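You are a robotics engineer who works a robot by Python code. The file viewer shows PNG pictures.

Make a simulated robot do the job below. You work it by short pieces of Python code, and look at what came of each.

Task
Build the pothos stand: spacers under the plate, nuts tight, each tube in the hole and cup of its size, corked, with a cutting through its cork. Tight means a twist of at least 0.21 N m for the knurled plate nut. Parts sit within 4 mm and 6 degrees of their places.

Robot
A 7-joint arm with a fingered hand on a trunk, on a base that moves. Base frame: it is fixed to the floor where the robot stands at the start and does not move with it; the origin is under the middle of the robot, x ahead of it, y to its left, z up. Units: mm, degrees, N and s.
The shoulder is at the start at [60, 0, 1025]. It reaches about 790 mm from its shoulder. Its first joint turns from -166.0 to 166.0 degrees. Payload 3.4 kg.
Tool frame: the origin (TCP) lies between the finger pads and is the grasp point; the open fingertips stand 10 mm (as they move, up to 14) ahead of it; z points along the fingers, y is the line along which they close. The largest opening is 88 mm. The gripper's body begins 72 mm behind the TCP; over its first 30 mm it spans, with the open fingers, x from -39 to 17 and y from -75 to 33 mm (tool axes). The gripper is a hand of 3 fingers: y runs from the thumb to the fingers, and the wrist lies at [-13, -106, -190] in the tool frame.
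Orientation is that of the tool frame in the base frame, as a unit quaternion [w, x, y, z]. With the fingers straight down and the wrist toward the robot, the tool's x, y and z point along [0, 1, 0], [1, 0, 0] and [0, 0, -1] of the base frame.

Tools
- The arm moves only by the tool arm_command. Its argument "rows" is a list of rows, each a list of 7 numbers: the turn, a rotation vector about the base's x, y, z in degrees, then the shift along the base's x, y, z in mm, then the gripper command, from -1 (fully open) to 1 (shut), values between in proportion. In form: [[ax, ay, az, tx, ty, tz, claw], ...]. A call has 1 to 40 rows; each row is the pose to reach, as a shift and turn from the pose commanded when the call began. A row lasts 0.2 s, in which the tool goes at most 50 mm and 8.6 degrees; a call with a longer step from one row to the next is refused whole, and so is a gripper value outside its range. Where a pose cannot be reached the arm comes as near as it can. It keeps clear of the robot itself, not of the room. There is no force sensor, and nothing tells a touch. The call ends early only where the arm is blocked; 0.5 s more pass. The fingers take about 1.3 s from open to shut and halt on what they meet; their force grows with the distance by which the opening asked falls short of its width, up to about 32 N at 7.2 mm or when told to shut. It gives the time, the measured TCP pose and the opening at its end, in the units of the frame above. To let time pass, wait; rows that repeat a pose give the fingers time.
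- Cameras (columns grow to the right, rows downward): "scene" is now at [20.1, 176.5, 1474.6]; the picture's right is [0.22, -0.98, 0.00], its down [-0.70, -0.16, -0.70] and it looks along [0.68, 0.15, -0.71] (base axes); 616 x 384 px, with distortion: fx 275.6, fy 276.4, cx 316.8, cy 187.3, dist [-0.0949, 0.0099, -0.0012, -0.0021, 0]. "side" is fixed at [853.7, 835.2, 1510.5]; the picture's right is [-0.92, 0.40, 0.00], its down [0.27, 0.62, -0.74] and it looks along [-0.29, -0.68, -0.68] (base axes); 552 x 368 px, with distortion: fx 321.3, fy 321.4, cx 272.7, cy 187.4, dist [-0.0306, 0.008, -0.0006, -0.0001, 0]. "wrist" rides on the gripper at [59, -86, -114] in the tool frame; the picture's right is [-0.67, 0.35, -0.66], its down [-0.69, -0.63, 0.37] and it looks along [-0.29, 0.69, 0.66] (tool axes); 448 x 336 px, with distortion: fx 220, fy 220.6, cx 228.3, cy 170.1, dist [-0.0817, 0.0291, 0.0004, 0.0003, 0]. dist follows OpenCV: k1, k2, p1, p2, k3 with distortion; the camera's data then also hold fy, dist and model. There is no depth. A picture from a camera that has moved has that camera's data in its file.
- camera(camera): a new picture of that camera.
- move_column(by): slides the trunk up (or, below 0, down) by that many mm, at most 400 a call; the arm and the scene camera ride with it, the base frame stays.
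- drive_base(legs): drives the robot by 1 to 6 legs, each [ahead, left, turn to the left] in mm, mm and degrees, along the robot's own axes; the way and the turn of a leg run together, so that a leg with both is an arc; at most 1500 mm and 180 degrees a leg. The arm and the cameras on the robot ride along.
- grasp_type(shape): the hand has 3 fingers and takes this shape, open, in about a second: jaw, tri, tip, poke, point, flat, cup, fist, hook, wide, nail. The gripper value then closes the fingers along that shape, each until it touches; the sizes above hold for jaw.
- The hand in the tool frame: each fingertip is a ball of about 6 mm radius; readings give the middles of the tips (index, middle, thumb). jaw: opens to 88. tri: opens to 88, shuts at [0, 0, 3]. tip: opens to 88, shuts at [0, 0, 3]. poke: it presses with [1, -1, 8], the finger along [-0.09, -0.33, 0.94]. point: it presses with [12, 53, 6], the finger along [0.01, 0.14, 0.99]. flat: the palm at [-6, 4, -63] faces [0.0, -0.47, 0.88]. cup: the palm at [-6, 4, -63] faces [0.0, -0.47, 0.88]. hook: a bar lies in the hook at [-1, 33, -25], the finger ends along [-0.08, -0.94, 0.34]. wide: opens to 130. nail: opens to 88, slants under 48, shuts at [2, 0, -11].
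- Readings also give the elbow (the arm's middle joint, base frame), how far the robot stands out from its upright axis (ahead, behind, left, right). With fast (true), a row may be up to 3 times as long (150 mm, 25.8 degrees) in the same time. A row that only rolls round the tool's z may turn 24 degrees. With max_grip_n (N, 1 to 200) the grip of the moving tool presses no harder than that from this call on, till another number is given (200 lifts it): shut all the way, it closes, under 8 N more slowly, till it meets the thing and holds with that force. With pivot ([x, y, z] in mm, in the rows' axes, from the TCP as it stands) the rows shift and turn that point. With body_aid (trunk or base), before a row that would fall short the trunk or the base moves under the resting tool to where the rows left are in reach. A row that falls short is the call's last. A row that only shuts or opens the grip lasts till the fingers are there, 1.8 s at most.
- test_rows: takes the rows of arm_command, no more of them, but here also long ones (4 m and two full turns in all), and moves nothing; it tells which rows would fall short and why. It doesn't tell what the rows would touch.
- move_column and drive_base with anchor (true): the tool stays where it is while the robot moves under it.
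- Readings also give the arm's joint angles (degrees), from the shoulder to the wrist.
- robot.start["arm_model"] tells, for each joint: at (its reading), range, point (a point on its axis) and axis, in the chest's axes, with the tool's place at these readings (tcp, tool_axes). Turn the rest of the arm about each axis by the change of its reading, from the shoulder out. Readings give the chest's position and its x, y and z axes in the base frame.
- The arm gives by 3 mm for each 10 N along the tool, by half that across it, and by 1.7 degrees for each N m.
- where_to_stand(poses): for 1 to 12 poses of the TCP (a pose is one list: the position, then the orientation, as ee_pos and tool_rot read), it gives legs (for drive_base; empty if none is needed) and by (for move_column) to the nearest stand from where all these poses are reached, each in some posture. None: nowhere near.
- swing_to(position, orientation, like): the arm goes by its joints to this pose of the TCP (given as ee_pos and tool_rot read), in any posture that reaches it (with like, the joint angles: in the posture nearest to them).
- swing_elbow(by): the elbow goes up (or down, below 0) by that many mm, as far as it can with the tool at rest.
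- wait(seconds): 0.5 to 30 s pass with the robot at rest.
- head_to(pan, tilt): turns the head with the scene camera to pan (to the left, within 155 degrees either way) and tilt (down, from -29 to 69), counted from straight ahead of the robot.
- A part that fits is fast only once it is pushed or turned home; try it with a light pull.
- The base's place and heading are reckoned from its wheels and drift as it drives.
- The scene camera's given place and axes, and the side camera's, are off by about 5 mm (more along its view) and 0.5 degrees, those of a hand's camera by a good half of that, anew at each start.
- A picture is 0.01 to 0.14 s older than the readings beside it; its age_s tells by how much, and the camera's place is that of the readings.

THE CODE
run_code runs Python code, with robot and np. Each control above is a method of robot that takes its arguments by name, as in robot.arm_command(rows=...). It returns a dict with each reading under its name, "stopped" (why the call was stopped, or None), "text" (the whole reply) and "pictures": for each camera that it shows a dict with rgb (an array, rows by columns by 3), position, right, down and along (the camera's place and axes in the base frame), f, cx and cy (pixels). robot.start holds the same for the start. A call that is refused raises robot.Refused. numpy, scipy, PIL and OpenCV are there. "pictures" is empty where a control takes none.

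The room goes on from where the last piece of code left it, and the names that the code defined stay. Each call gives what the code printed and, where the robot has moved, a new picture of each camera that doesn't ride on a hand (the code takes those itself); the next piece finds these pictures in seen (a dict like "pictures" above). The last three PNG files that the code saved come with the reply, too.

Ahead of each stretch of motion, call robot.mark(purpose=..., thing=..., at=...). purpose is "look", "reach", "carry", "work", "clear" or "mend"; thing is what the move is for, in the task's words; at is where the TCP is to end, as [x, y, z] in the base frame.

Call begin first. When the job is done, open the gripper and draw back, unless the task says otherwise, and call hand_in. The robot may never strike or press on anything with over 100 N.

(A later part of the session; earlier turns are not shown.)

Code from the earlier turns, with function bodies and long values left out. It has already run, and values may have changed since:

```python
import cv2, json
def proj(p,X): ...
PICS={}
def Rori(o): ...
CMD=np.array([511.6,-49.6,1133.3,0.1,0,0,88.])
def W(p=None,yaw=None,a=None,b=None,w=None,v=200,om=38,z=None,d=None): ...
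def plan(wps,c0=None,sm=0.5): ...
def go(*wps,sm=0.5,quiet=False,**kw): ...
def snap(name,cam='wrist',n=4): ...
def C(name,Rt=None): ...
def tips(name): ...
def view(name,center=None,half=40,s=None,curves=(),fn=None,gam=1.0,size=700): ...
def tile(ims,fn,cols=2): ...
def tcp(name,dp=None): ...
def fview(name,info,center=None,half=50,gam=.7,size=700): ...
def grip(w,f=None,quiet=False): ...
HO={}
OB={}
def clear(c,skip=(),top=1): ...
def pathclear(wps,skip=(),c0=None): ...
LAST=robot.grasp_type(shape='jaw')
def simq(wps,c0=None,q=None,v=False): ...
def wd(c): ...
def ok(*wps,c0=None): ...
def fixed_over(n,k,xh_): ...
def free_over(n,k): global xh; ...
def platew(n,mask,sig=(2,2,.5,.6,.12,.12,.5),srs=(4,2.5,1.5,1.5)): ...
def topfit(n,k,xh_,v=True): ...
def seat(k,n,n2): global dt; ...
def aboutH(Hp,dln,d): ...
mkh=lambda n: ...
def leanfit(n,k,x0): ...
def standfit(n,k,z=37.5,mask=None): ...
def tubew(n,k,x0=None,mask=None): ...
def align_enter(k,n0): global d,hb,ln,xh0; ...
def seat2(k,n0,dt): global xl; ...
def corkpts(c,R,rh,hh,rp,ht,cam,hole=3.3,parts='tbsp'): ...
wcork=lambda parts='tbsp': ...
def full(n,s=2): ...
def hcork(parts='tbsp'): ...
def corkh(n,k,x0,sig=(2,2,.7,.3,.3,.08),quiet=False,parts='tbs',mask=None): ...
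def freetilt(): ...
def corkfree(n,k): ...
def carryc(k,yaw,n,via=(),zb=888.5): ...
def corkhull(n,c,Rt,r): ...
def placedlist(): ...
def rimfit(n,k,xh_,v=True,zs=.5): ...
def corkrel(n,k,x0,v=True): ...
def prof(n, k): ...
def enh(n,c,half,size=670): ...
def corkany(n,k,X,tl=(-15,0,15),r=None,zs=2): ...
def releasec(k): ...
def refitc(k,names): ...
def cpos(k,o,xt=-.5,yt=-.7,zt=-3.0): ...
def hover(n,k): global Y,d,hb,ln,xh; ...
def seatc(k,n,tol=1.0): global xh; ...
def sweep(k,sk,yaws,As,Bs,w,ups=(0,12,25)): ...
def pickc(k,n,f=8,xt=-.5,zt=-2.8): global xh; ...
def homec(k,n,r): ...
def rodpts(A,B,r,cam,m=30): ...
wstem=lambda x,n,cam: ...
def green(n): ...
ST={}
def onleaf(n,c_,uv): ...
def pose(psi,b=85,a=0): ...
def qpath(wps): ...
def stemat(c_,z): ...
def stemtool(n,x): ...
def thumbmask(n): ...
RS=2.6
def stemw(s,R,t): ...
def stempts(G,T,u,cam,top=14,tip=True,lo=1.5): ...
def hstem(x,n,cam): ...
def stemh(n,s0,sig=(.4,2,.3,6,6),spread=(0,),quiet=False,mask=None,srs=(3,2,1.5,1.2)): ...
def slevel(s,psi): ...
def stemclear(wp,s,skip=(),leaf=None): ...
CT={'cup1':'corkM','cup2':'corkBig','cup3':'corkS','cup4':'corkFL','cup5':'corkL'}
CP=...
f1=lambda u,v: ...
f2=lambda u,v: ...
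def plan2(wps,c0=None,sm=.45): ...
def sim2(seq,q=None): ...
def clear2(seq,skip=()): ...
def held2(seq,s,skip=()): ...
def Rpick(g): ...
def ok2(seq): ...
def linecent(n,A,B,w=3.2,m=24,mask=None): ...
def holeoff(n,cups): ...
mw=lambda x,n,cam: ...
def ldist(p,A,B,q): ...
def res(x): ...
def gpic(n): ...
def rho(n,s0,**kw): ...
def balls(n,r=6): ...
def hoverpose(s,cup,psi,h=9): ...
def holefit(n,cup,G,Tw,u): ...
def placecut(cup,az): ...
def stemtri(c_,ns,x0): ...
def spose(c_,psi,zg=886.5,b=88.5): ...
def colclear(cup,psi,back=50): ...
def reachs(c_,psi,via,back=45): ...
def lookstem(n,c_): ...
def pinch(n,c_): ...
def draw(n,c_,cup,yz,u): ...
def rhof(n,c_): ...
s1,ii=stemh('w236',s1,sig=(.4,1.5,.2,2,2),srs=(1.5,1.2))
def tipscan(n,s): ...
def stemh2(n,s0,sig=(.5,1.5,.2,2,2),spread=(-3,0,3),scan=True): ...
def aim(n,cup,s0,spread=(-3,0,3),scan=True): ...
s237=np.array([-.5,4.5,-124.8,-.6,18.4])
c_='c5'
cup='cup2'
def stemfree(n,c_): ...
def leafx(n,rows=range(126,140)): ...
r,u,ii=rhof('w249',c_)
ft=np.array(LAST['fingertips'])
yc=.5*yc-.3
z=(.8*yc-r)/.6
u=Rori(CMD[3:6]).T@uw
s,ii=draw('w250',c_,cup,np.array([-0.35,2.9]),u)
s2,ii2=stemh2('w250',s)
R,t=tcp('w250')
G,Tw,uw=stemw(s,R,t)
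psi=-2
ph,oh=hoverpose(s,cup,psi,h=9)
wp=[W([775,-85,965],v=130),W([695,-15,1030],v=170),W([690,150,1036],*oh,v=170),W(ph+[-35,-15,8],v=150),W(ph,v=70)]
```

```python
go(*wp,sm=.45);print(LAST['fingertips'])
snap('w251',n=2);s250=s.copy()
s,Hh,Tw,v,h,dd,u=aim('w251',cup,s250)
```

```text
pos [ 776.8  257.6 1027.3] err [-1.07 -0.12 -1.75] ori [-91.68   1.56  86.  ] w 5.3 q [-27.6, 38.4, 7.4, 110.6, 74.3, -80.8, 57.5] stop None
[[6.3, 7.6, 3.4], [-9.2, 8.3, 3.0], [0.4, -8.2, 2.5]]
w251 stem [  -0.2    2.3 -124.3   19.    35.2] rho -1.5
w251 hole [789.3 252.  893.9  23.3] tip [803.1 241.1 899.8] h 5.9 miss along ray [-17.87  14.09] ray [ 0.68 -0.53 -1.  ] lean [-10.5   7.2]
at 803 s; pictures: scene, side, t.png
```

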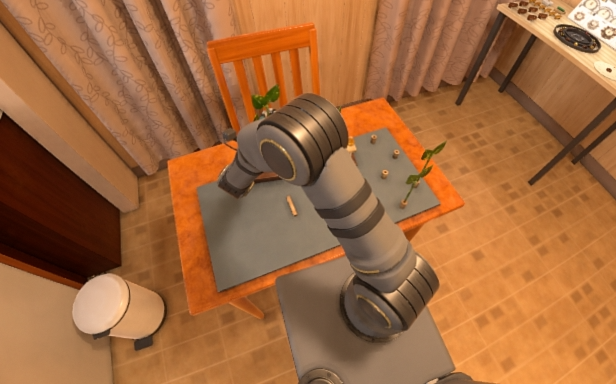

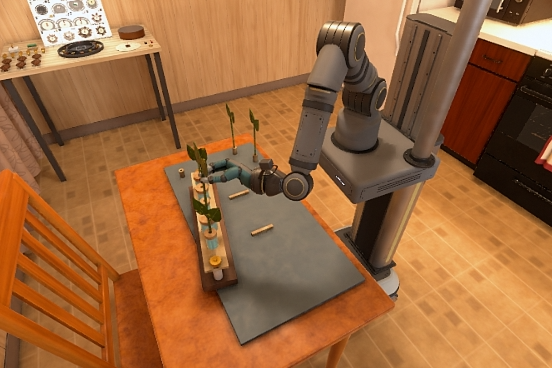

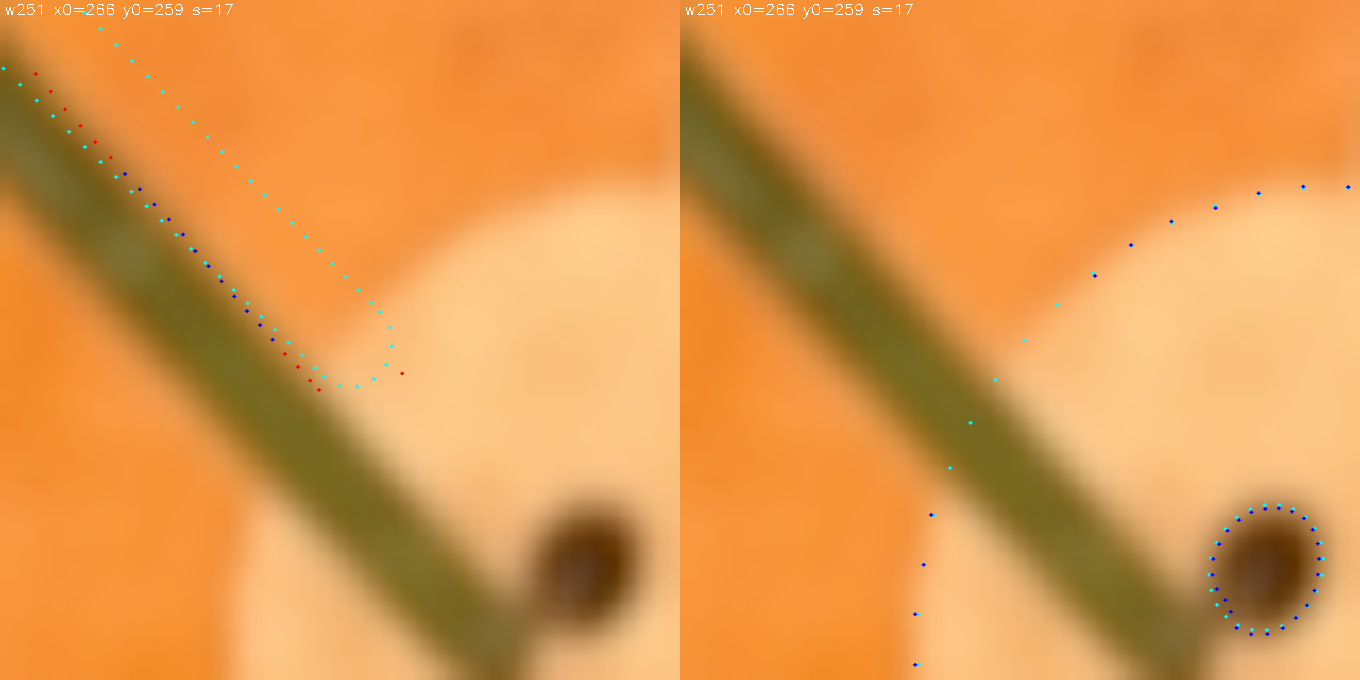

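```python
from scipy.ndimage import map_coordinates as mc
def tipfind(n,s0):
    R,t=tcp(n);ct=R.T@(C(n)['position']-t);I=PICS[n]['rgb'].astype(float)+6;G=np.r_[0,s0[0],s0[1]];T0=np.array(s0[2:5]);best=None
    gr=np.clip(I[...,1]/I[...,0]-.82,0,.15)*(I[...,2]/I[...,1]<.62)
    for r_ in np.arange(-16,16.1,.5):
        T=T0+r_*np.array([0,.8,-.6]);uv=proj(C(n),np.array([t+R@(G+(T-G)*k) for k in np.linspace(.6,.88,30)]));sc=sum(mc(gr,[uv[:,1]+a,uv[:,0]-a],order=1).sum() for a in(-1.2,0,1.2))
        if best is None or sc>best[0]:best=(sc,T)
    T=best[1];e=(T-G)/np.linalg.norm(T-G);ks=np.arange(-35,35,.25);uv=proj(C(n),np.array([t+R@(T+k*e) for k in ks]))
    c=np.array([mc(I[...,j],[uv[:,1],uv[:,0]],order=1) for j in range(3)]).T;q=c[:,1]/c[:,0];i=0
    while i<len(ks)-1 and q[i]>.86:i+=1
    P=T+(ks[i]-RS*1.3)*e;P=ct+(P-ct)*(T0[0]-ct[0])/(P[0]-ct[0]);s=np.array(s0,float);s[2:5]=P;return s
def stemh2(n,s0,sig=(.5,1.5,.2,2,2),spread=None,scan=True):
    s=tipfind(n,s0) if scan else np.array(s0,float);sa=s.copy()
    s,ii=stemh(n,s,sig=(sig[0],sig[1],sig[2],1.,1.),quiet=True,srs=(2,1.5,1.2));print(n,'scan',sa[3:].round(1),'stem',s.round(1),'rho %.1f'%(.8*s[0]-.6*s[1]));return s,ii
for n_,s_ in(('w236',s1),('w237',s1),('w238',s237),('w250',s250)):stemh2(n_,s_)
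s,Hh,Tw,v,h,dd,u=aim('w251',cup,s250)
```

```text
w236 scan [21.4 43.5] stem [  -0.3    3.8 -124.8   21.    42.6] rho -2.5
w237 scan [18.  42.6] stem [  -0.5    4.6 -124.8   17.1   41.9] rho -3.1
w238 scan [17.7 42.4] stem [  -0.6    4.5 -124.8   17.    41.6] rho -3.2
w250 scan [ 5.2 13.6] stem [  -0.4    2.4 -124.3    4.7   13.8] rho -1.8
w251 scan [19.4 45.8] stem [  -0.4    2.9 -124.3   18.6   45.2] rho -2.0
w251 hole [789.3 252.  893.9  23.3] tip [813.  241.2 899.1] h 5.2 miss along ray [-27.59  13.54] ray [ 0.73 -0.53 -1.  ] lean [-14.3   7.1]
at 803 s; pictures: t.png
```

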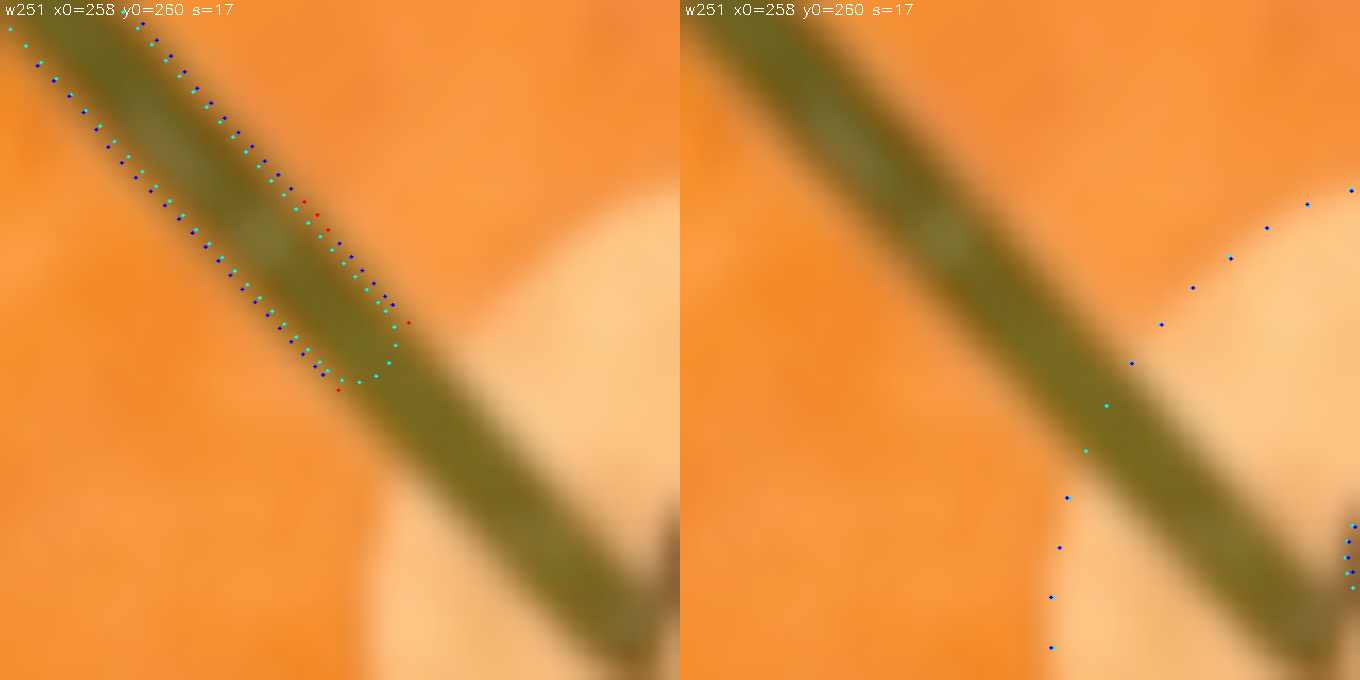

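```python
def tipfind(n,s0,pr=False):
    R,t=tcp(n);ct=R.T@(C(n)['position']-t);I=PICS[n]['rgb'].astype(float)+6;G=np.r_[0,s0[0],s0[1]];T0=np.array(s0[2:5]);best=None
    for r_ in np.arange(-16,16.1,.5):
        T=T0+r_*np.array([0,.8,-.6]);uv=proj(C(n),np.array([t+R@(G+(T-G)*k) for k in np.linspace(.6,.88,30)]));sc=-sum(mc(I[...,0],[uv[:,1]+a,uv[:,0]-a],order=1).sum() for a in(-1.2,0,1.2))
        if best is None or sc>best[0]:best=(sc,T)
    T=best[1];e=(T-G)/np.linalg.norm(T-G);ks=np.arange(-35,35,.25);uv=proj(C(n),np.array([t+R@(T+k*e) for k in ks]))
    c=np.array([mc(I[...,j],[uv[:,1],uv[:,0]],order=1) for j in range(3)]).T;q=c[:,1]/c[:,0];i=60;q0=np.median(q[:60]);r0=np.median(c[:60,0])
    if pr:print(q[::8].round(2),c[::8,0].round())
    while i<len(ks)-1 and q[i]>min(q0-.1,.76) and c[i,0]<r0+45:i+=1
    P=T+(ks[i]-RS*1.3)*e;P=ct+(P-ct)*(T0[0]-ct[0])/(P[0]-ct[0]);s=np.array(s0,float);s[2:5]=P;return s
tipfind('w251',s250,True)
for n_,s_ in(('w236',s1),('w237',s1),('w238',s237),('w250',s250)):stemh2(n_,s_)
s,Hh,Tw,v,h,dd,u=aim('w251',cup,s250)
```

```text
[0.84 0.83 0.84 0.83 0.83 0.82 0.81 0.81 0.82 0.83 0.82 0.8  0.79 0.78 0.71 0.65 0.65 0.63 0.63 0.64 0.64 0.64 0.64 0.63 0.64 0.63 0.63 0.63 0.63 0.64 0.63
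 0.62 0.63 0.63 0.64] [ 93.  94.  93.  92.  93.  94.  93.  95. 100. 101.  97.  92.  94.  99. 103. 137. 186. 192. 193. 205. 216. 219. 220. 218. 218. 218. 217. 217. 216. 209. 186.
 159. 150. 146. 141.]
w236 scan [-0.9 13.4] stem [  -0.3    3.7 -124.8   -1.    13.3] rho -2.5
w237 scan [ 0.3 19.8] stem [  -0.5    4.5 -124.8   -0.4   18.7] rho -3.1
w238 scan [ 0.3 19.6] stem [  -0.6    4.4 -124.8    0.1   19.4] rho -3.1
w250 scan [ 3.5 12.1] stem [  -0.4    2.4 -124.3    3.2   11.8] rho -1.7
w251 scan [ 1.8 23.6] stem [  -0.4    2.8 -124.3    1.3   23.1] rho -2.0
w251 hole [789.3 252.  893.9  23.3] tip [791.5 259.2 901.1] h 7.2 miss along ray [-6.8  -3.93] ray [ 0.63 -0.44 -1.  ] lean [-5.3 -0.7]
at 803 s; pictures: t.png
```

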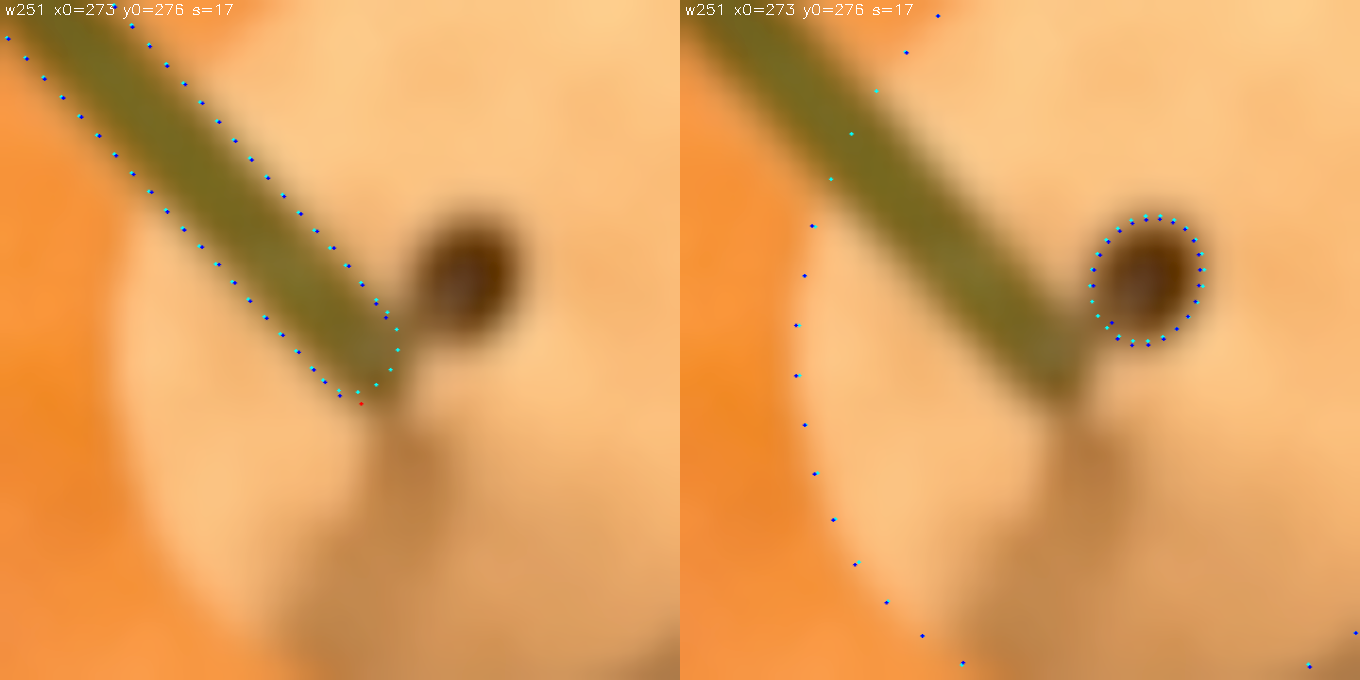

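```python
w_=aboutH(Tw,np.radians([4.0,1.0]),np.r_[dd+[.3,-.3],0]+v*1.5);w_['v']=18;w_['om']=8
print(w_,pathclear([w_]),ok(w_))
go(w_,sm=.25);print(LAST['fingertips'])
snap('w252',n=1);s251=s.copy()
s,Hh,Tw,v,h,dd,u=aim('w252',cup,s251)
```

```text
{'p': array([ 772.47,  252.86, 1027.57]), 'yaw': np.float64(-92.0), 'a': np.float64(1.509387315484856), 'b': np.float64(85.77259030689534), 'w': None, 'v': 18, 'om': 8, 'z': None, 'd': None} ((39.1, 'cup1l', 6), array([ 778.,  258., 1029.,  -92.,    2.,   86.,    2.])) True
pos [ 771.9  254.1 1026.7] err [-0.57  1.24 -0.87] ori [-91.68   1.56  86.  ] w 5.2 q [-27.4, 37.7, 7.3, 112.2, 74.1, -80.9, 58.4] stop None
[[6.3, 7.6, 3.4], [-9.2, 8.3, 3.0], [1.2, -8.3, 1.5]]
w252 scan [-1.2 22.4] stem [  -0.5    2.8 -124.3   -1.6   22.1] rho -2.1
w252 hole [789.1 252.8 893.9  23.4] tip [785.7 258.4 900.7] h 6.8 miss along ray [-0.87 -2.67] ray [ 0.62 -0.43 -1.  ] lean [-4.8 -1.9]
at 804 s; pictures: scene, side, t.png
```

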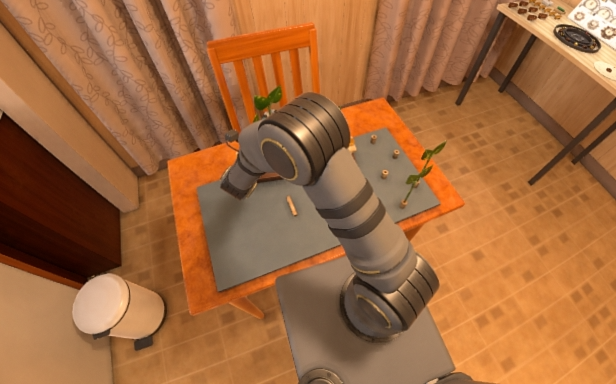

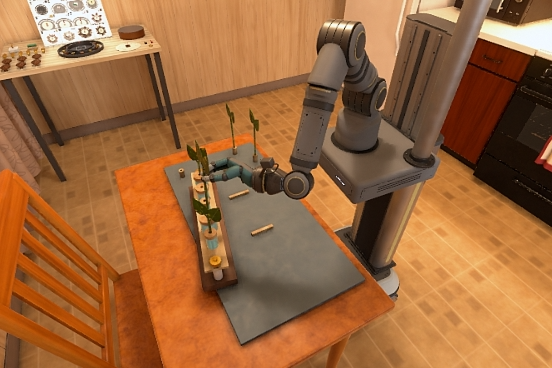

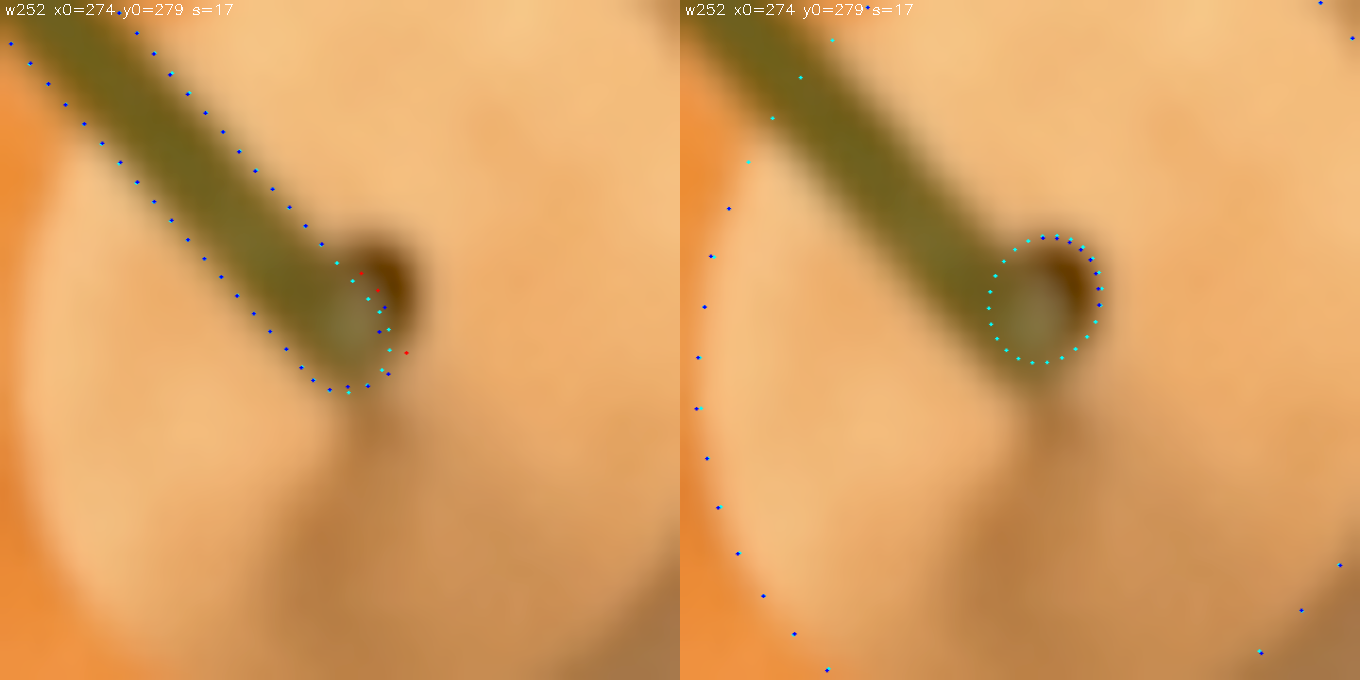

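```python
tile([view(n,[200,190],40,gam=.7,size=640) for n in['w249','w250','w251','w252']],'t.png')
tile([view(n,[294,299],18,gam=1,size=612) for n in['w237','w238','w251','w252']],'t2.png')
```

```text
at 804 s; pictures: t.png, t2.png
```

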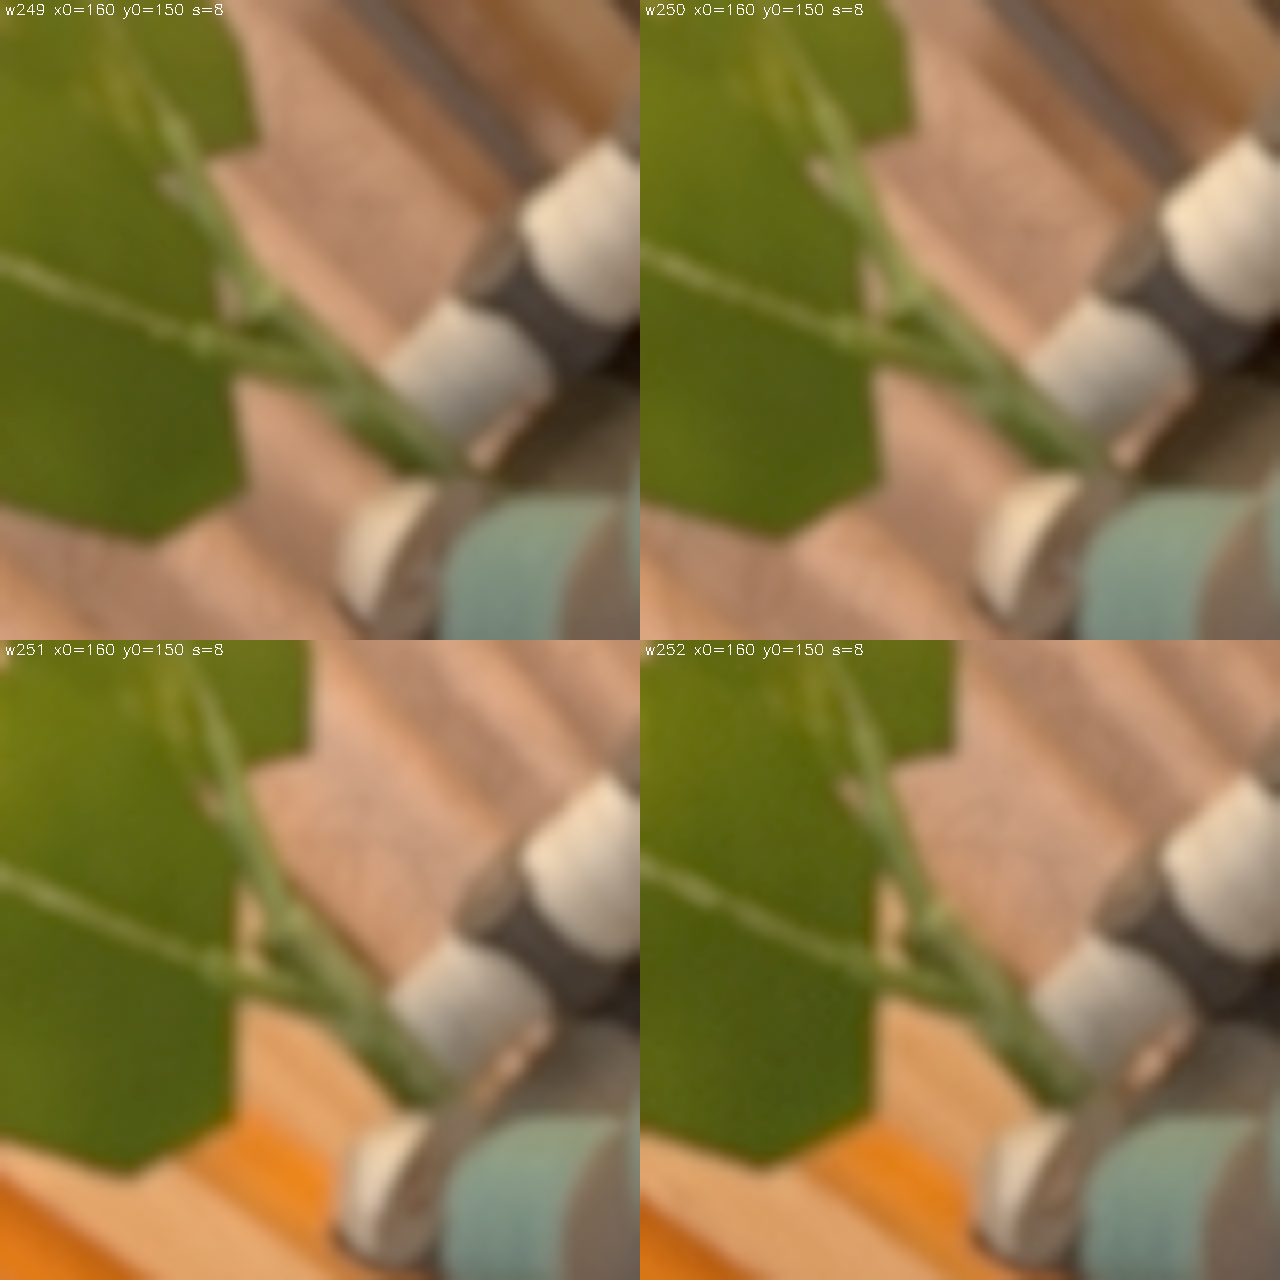

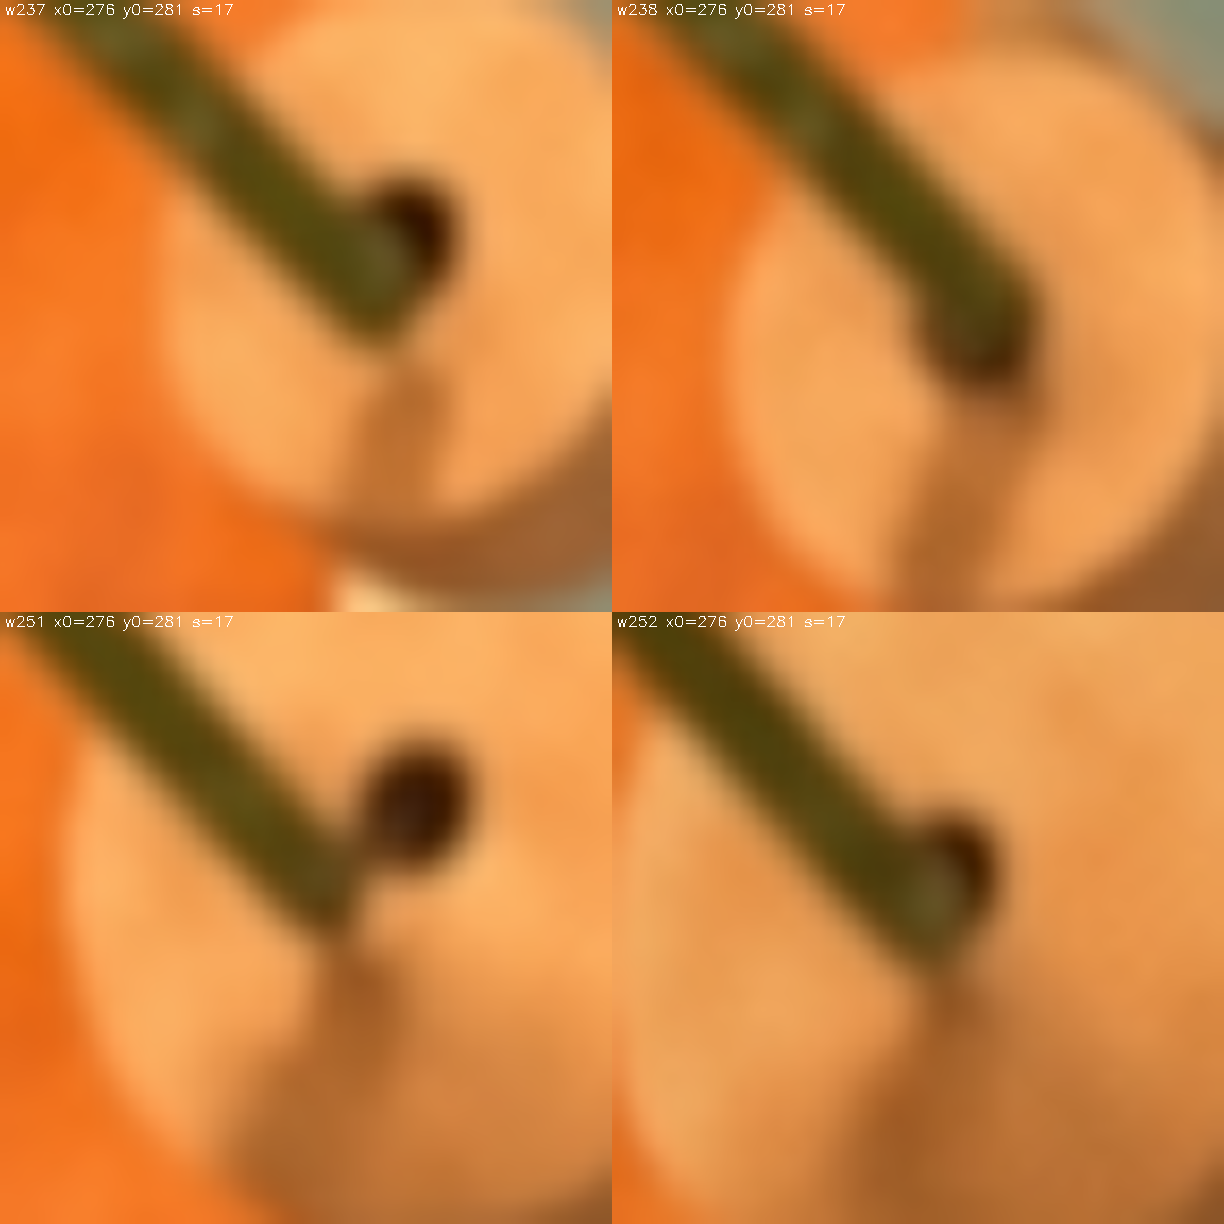

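```python
w_=aboutH(Tw,[3.6,1.2],np.r_[dd,0]+v*2.0);w_['v']=18;w_['om']=8
print(w_,pathclear([w_]),ok(w_))
go(w_,sm=.25);print(LAST['fingertips'])
snap('w253',n=1);s252=s.copy()
s,Hh,Tw,v,h,dd,u=aim('w253',cup,s252,scan=False)
```

```text
{'p': array([ 780.84,  252.  , 1026.24]), 'yaw': np.float64(-92.0), 'a': np.float64(0.18242478038292567), 'b': np.float64(82.2169620644452), 'w': None, 'v': 18, 'om': 8, 'z': None, 'd': None} ((38.0, 'cup1l', 6), array([ 781.,  252., 1026.,  -92.,    0.,   82.,    2.])) True
pos [ 781.5  251.9 1023.9] err [ 0.66 -0.1  -2.34] ori [-91.89   0.28  82.45] w 5.6 q [-26.5, 37.2, 7.4, 110.7, 75.1, -78.4, 53.1] stop None
[[5.8, 7.9, 3.3], [-9.2, 8.3, 3.0], [-0.4, -7.0, 1.8]]
w253 scan [-1.6 22.1] stem [  -0.5    2.2 -124.4   -4.    22.6] rho -1.7
w253 hole [789.1 252.3 893.9  23.3] tip [787.4 255.8 898.1] h 4.2 miss along ray [-0.54 -1.73] ray [ 0.55 -0.43 -1.  ] lean [-1.7 -1.8]
at 805 s; pictures: scene, side, t.png
```

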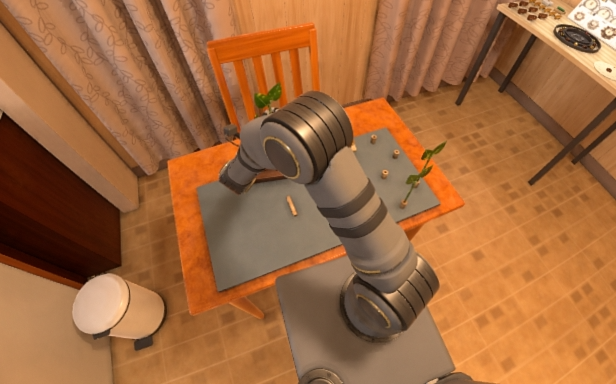

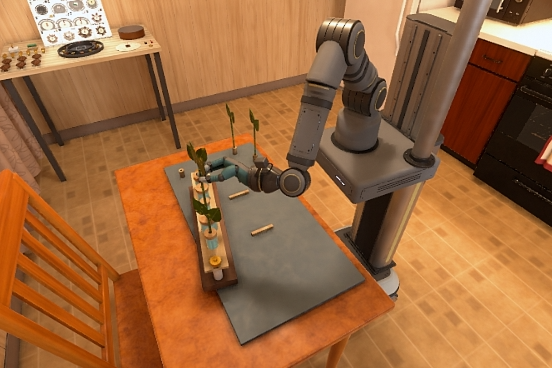

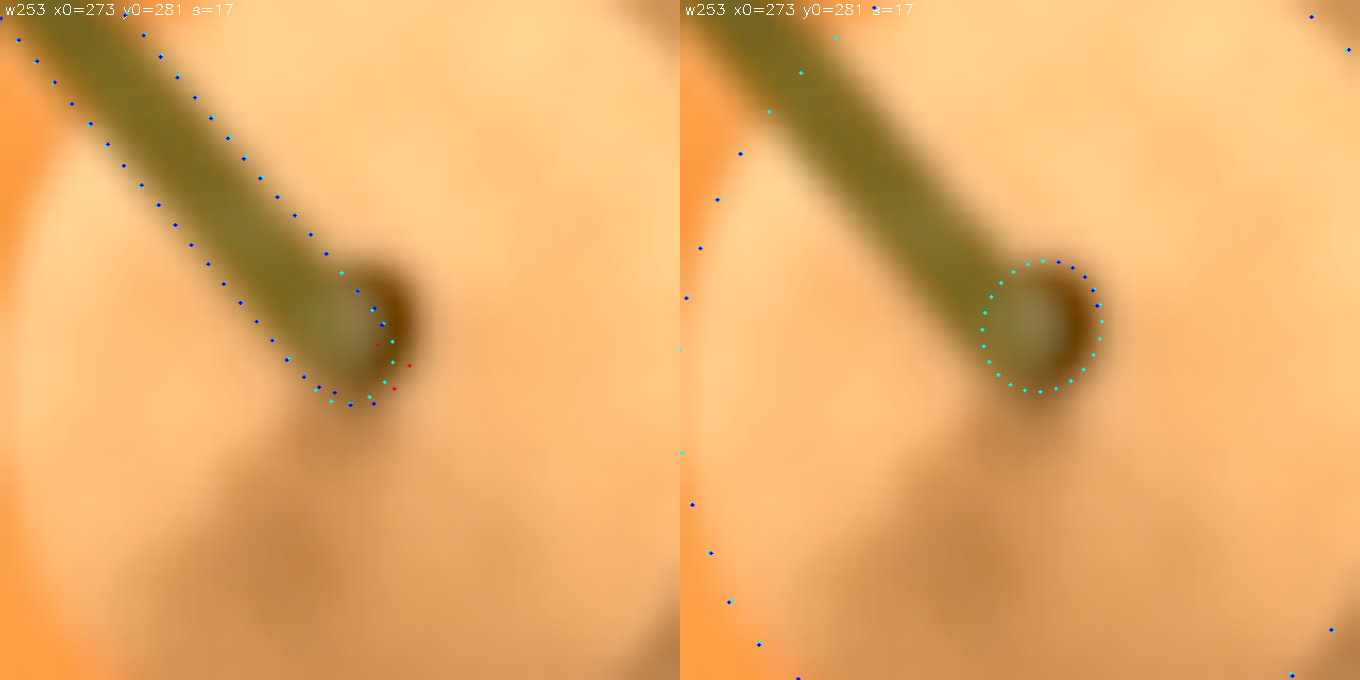

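```python
robot.mark(purpose='carry',thing='cutting',at=[float(CP[cup][0]),float(CP[cup][1]),919.])
go(W(d=[-0.8,-2.0,0],v=9),W(d=v*(h-1.0),v=10),W(d=[0,0,-4.5],v=10),sm=.2);print(LAST['fingertips'])
snap('w254',n=1);s253=s.copy()
s9,ii=stemh('w254',s253,sig=(.5,1.5,.2,1.5,1.5),srs=(2,1.5,1.2));G,Tw,u=stemw(s9,*tcp('w254'));x,ih=holefit('w254',cup,G,Tw,u);print(G,Tw,x[:3],np.degrees(u[:2]))
tile([view('w254',proj(C('w254'),x[:3])[0],20,size=700),fview('w254',ii,x[:3],20)],'t.png')
```

```text
pos [ 780.9  248.7 1016.4] err [-0.87  0.04 -2.18] ori [-91.89   0.28  82.45] w 5.6 q [-26.4, 38.5, 7.1, 110.6, 74.5, -78.4, 54.4] stop None
[[5.8, 7.9, 3.3], [-9.2, 8.3, 3.0], [-0.4, -7.0, 1.8]]
w254 stem in tool [  -0.5    2.1 -124.4   -3.9   22.9] score 76/74
[ 783.57  248.97 1016.68] [787.88 252.92 890.66] [789.08 251.55 893.95] [-1.96 -1.79]
at 807 s; pictures: scene, side, t.png
```

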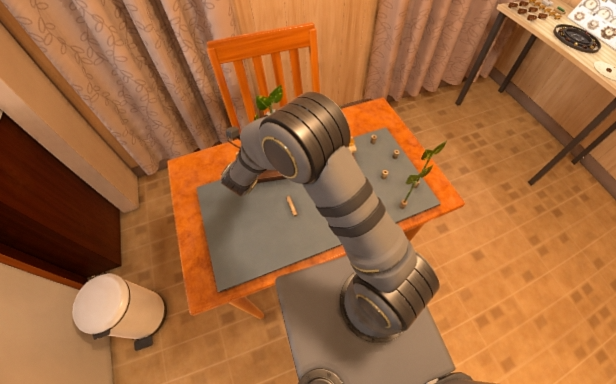

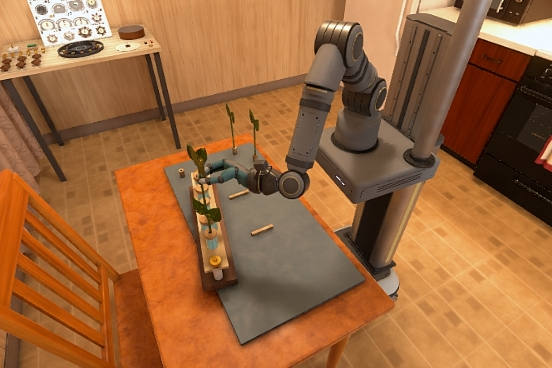

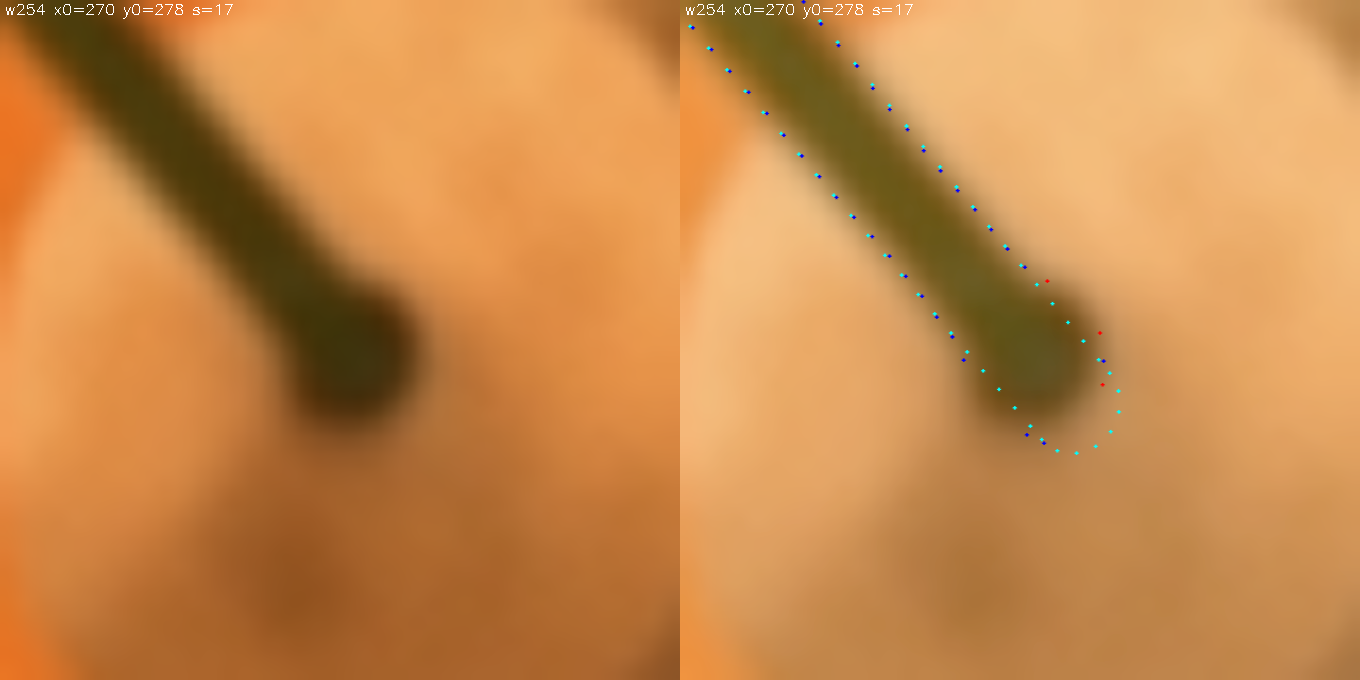

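```python
w_=aboutH(np.r_[CP[cup][:2],891],[1.1,1.75],np.array([0,0,-12.]));w_['v']=25;p1=w_['p']
zend=794.1+2.2-(Rori([w_['yaw'],w_['a'],w_['b']])@s9[2:5])[2]+.3;print(zend)
wp=[w_,W([p1[0],p1[1],zend+14],v=60),W([p1[0],p1[1],zend],v=25)]
print(w_,pathclear(wp,skip=(CT[cup]+'in',)),pathclear(wp),ok(*wp))
if pathclear(wp)[0][0]>3:
    go(*wp,sm=.3);print(LAST['fingertips'])
    snap('w255',n=2)
    tile([view('w255',proj(C('w255'),np.r_[CP[cup][:2],915])[0],110,size=880)],'t.png',cols=1)
```

```text
923.0819978721156
{'p': array([ 784.22,  252.56, 1006.7 ]), 'yaw': np.float64(-92.0), 'a': np.float64(-1.6048307267208595), 'b': np.float64(81.17846729051143), 'w': None, 'v': 25, 'om': 8, 'z': None, 'd': None} ((23.0, 'tubeBigin', 5), array([784., 253., 923., -92.,  -2.,  81.,   2.])) ((12.5, 'corkBigin', 5), array([784., 253., 923., -92.,  -2.,  81.,   2.])) True
pos [784.9 252.4 921.1] err [ 0.68 -0.16 -1.98] ori [-91.83  -1.6   81.27] w 5.2 q [-27.8, 56.5, 5.5, 101.9, 71.9, -81.2, 61.2] stop None
[[5.4, 7.1, 3.2], [-8.9, 6.4, 4.0], [0.3, -7.7, 1.1]]
at 810 s; pictures: scene, side, t.png
```

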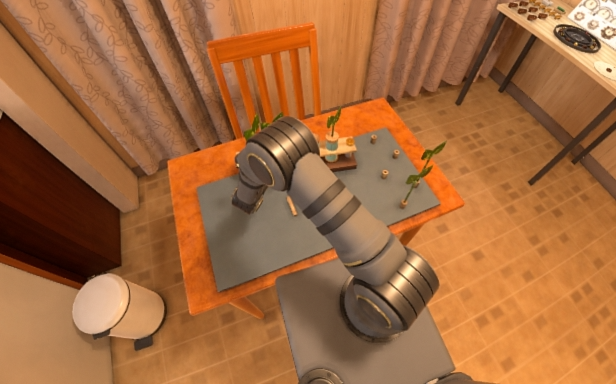

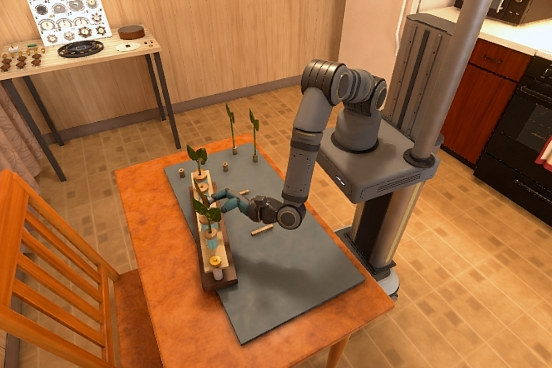

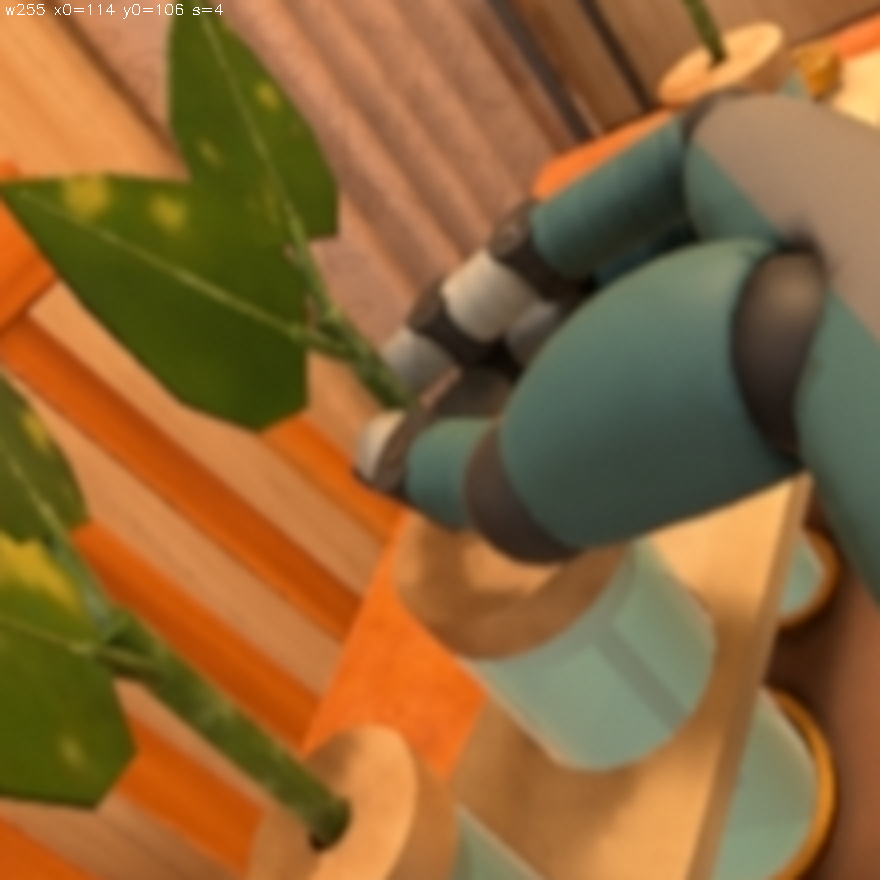

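```python
placecut('cup2',103)
c_='c1';cup='cup4';psi=-95
p,o=spose(c_,psi);print(p,o,ST[c_],HO[c_])
zt0=Rori(CMD[3:6])[:,2];c0=CMD.copy();c0[6]=22
zt=Rori(o)[:,2]
via=[W(CMD[:3]-zt0*45,w=22,v=110),W([660,190,925],-112,v=200),W([560,40,898],o[0]+12,o[1],o[2],v=200)]
wp=via+[W(p-45*zt,*o,w=19,v=180),W(p-4*zt,v=70)]
print(pathclear(wp[:1],c0=c0),pathclear(wp[1:],skip=('c1s','c1l'),c0=plan(wp[:1],c0)[-1]),pathclear(wp,skip=[k for k in OB if k!='c1l'],c0=c0),simq(wp,v=False),ok(*wp))
for ps in(-105,-95,-85,-75,-65):
    p_,o_=spose(c_,ps);print(ps,clear(np.r_[p_,o_,19],('c1s','c1l')),clear(np.r_[p_,o_,19],[k for k in OB if k!='c1l']),round(wd(np.r_[p_,o_])))
for ps in(-45,-35,-25,-15,-5):print(ps,colclear('cup4',ps),colclear('cup3',ps))
```

```text
[530.09 -73.64 888.19] [-185.      0.29   88.47] [530.21 -77.68  -0.84  -0.01   2.6 ] [530.56 -77.69 789.41   0.    -0.     9.3    0.    29.19]
((-1.3, 'cup2l', 2), array([782., 253., 923., -92.,  -2.,  81.,  22.])) ((29.1, 'cup2l', 6), array([738., 253., 930., -93.,  -2.,  81.,  22.])) ((4.8, 'c1l', 2), array([ 535.,  -35.,  890., -184.,    0.,   88.,   19.])) (array([  4.,  67.,  -3.,  96., 126., -96.,  73.]), 33, np.float64(0.0)) True
-105 (11.3, 'corkLin', 14) (9.2, 'c1l', 0) 464
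-95 (41.9, 'plate', 14) (10.0, 'c1l', 2) 435
-85 (51.1, 'c2l', 6) (10.1, 'c1l', 2) 404
-75 (53.6, 'c2l', 6) (9.8, 'c1l', 2) 373
-65 (56.4, 'c2l', 6) (9.2, 'c1l', 2) 343
-45 ((5.2, 'cup2l', 15), 507) ((-5.8, 'cup1l', 15), 537)
-35 ((7.7, 'cup5l', 4), 472) ((6.7, 'cup2l', 6), 502)
-25 ((1.8, 'cup5l', 4), 437) ((8.2, 'cup2l', 6), 466)
-15 ((-5.0, 'cup5l', 4), 405) ((9.1, 'cup2l', 6), 432)
-5 ((-10.4, 'cup5l', 4), 376) ((9.9, 'cup2l', 6), 401)
at 810 s; pictures: scene, side
```

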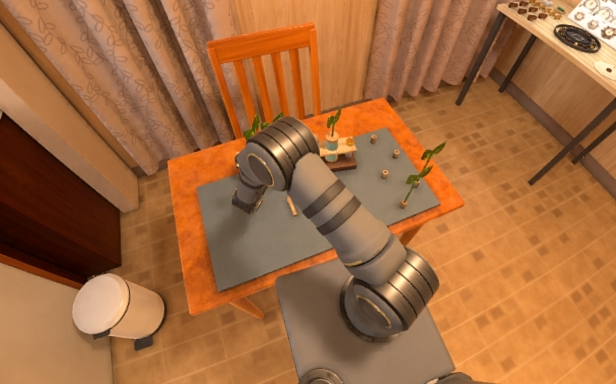

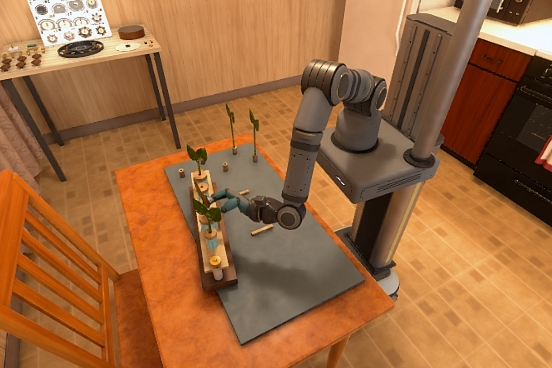

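```python
zh=np.r_[zt0[:2],0];zh/=np.linalg.norm(zh)
via=[W(CMD[:3]-zh*45,w=19,v=100),W([660,190,925],-112,v=200),W([560,40,898],o[0]+12,o[1],o[2],v=200)]
wp=via+[W(p-45*zt,*o,w=19,v=180),W(p-3*zt,v=70)]
snap('sd255','side',n=6)
robot.mark(purpose='clear',thing='cutting',at=(CMD[:3]-zh*45).tolist())
grip(18)
robot.mark(purpose='reach',thing='cutting',at=p.tolist())
go(*wp,sm=.45)
yz,ii=lookstem('w256',c_)
snap('sd256','side',n=6);snap('sc256','scene',n=6)
tile([fview('w256',ii,[235,225],75,size=750),view('sc256',proj(C('sc256'),[780,230,920])[0],60,size=750)],'t.png')
```

```text
grip 18.0 [[5.4, 14.6, 3.9], [-8.7, 14.6, 2.5], [-0.2, -14.1, 1.6]]
pos [530.4 -72.3 887.7] err [ 0.05 -1.65 -0.57] ori [-184.76    0.35   88.78] w 18.7 q [3.3, 66.8, -4.2, 95.8, 126.4, -96.1, 73.1] stop None
w256 holder [528.2 -81.2 789.6] stem [529.2 -79.2  -1.4   1.2   2.6] score 26/27 in tool [0.  2.4 6.4] dir [ 0.5 -1.9] rho -1.9
prior [0.  0.8 5.8] rho -1.9 estimate y,z [0.5 3.8]
at 816 s; pictures: scene, side, t.png
```

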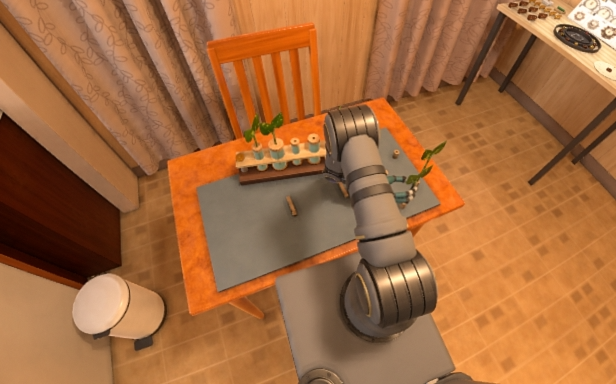

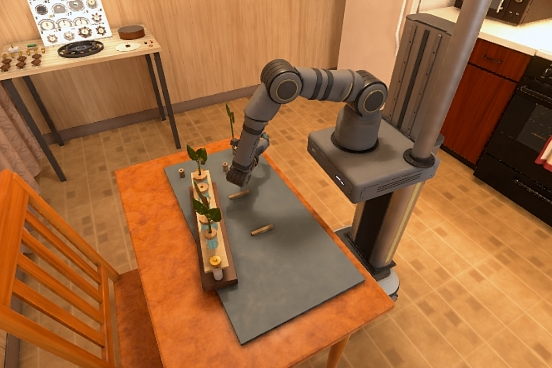

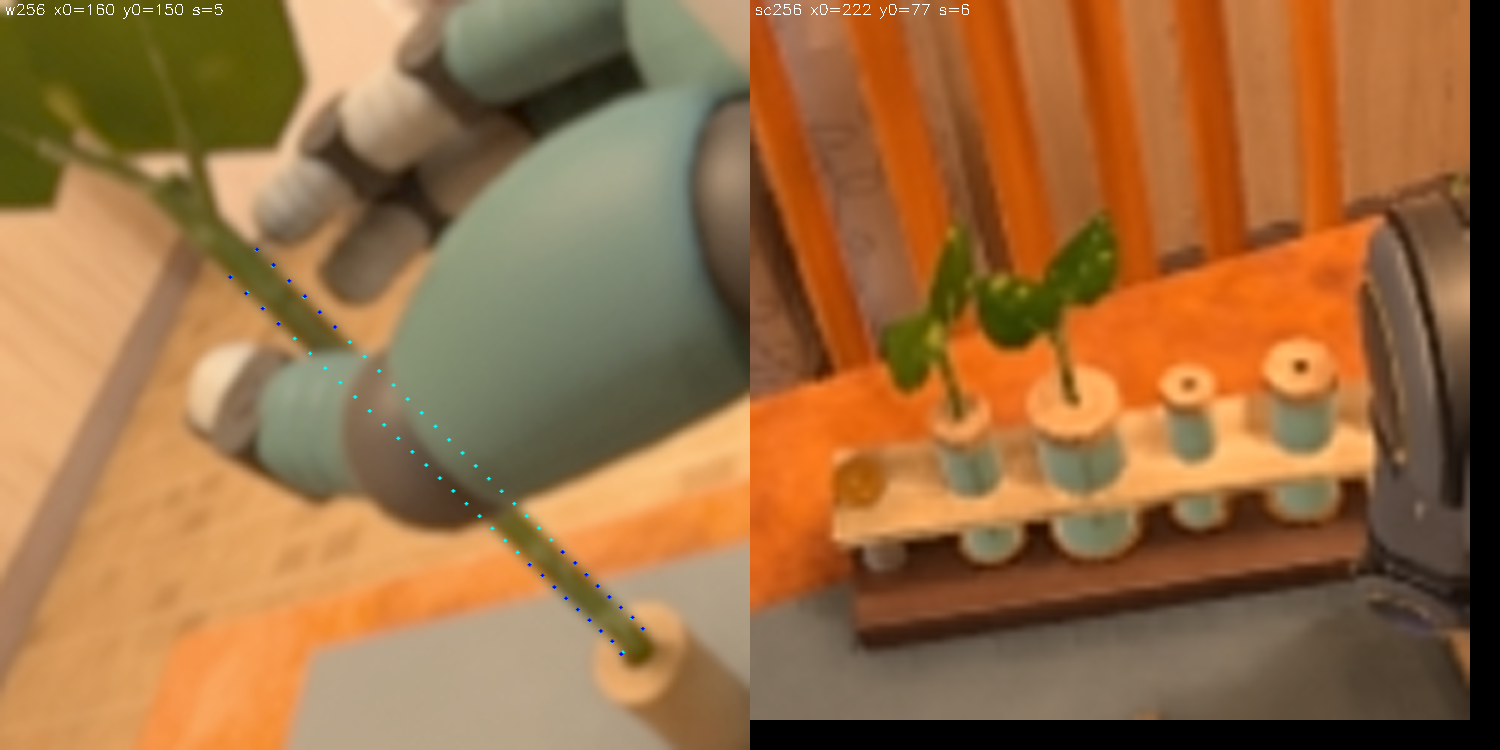

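```python
snap('sc256','scene',n=16)
n='sc256';R,t=tcp(n);c=proj(C(n),t)[0];half=20
im0=view(n,c,half,gam=.7,size=800);im=im0.copy();sc=800//(2*half);o_=np.round(c).astype(int)-half
def dot(im,P,col,r=3):
    for q in proj(C(n),P):cv2.circle(im,tuple(np.round(((q-o_+.5)*sc-.5)*16).astype(int).tolist()),int(r*16),col,1,cv2.LINE_AA,4)
dot(im,tips(n),(255,0,0),6/2.8*sc)
for yz_,col in(((2.4,6.4),(0,255,255)),((-.4,2.6),(0,0,255))):
    dot(im,np.array([t+R@[x_,yz_[0],yz_[1]-x_*.033] for x_ in np.arange(-90,25,6)]),col)
tile([im0,im],'t.png')
```

```text
at 816 s; pictures: t.png
```

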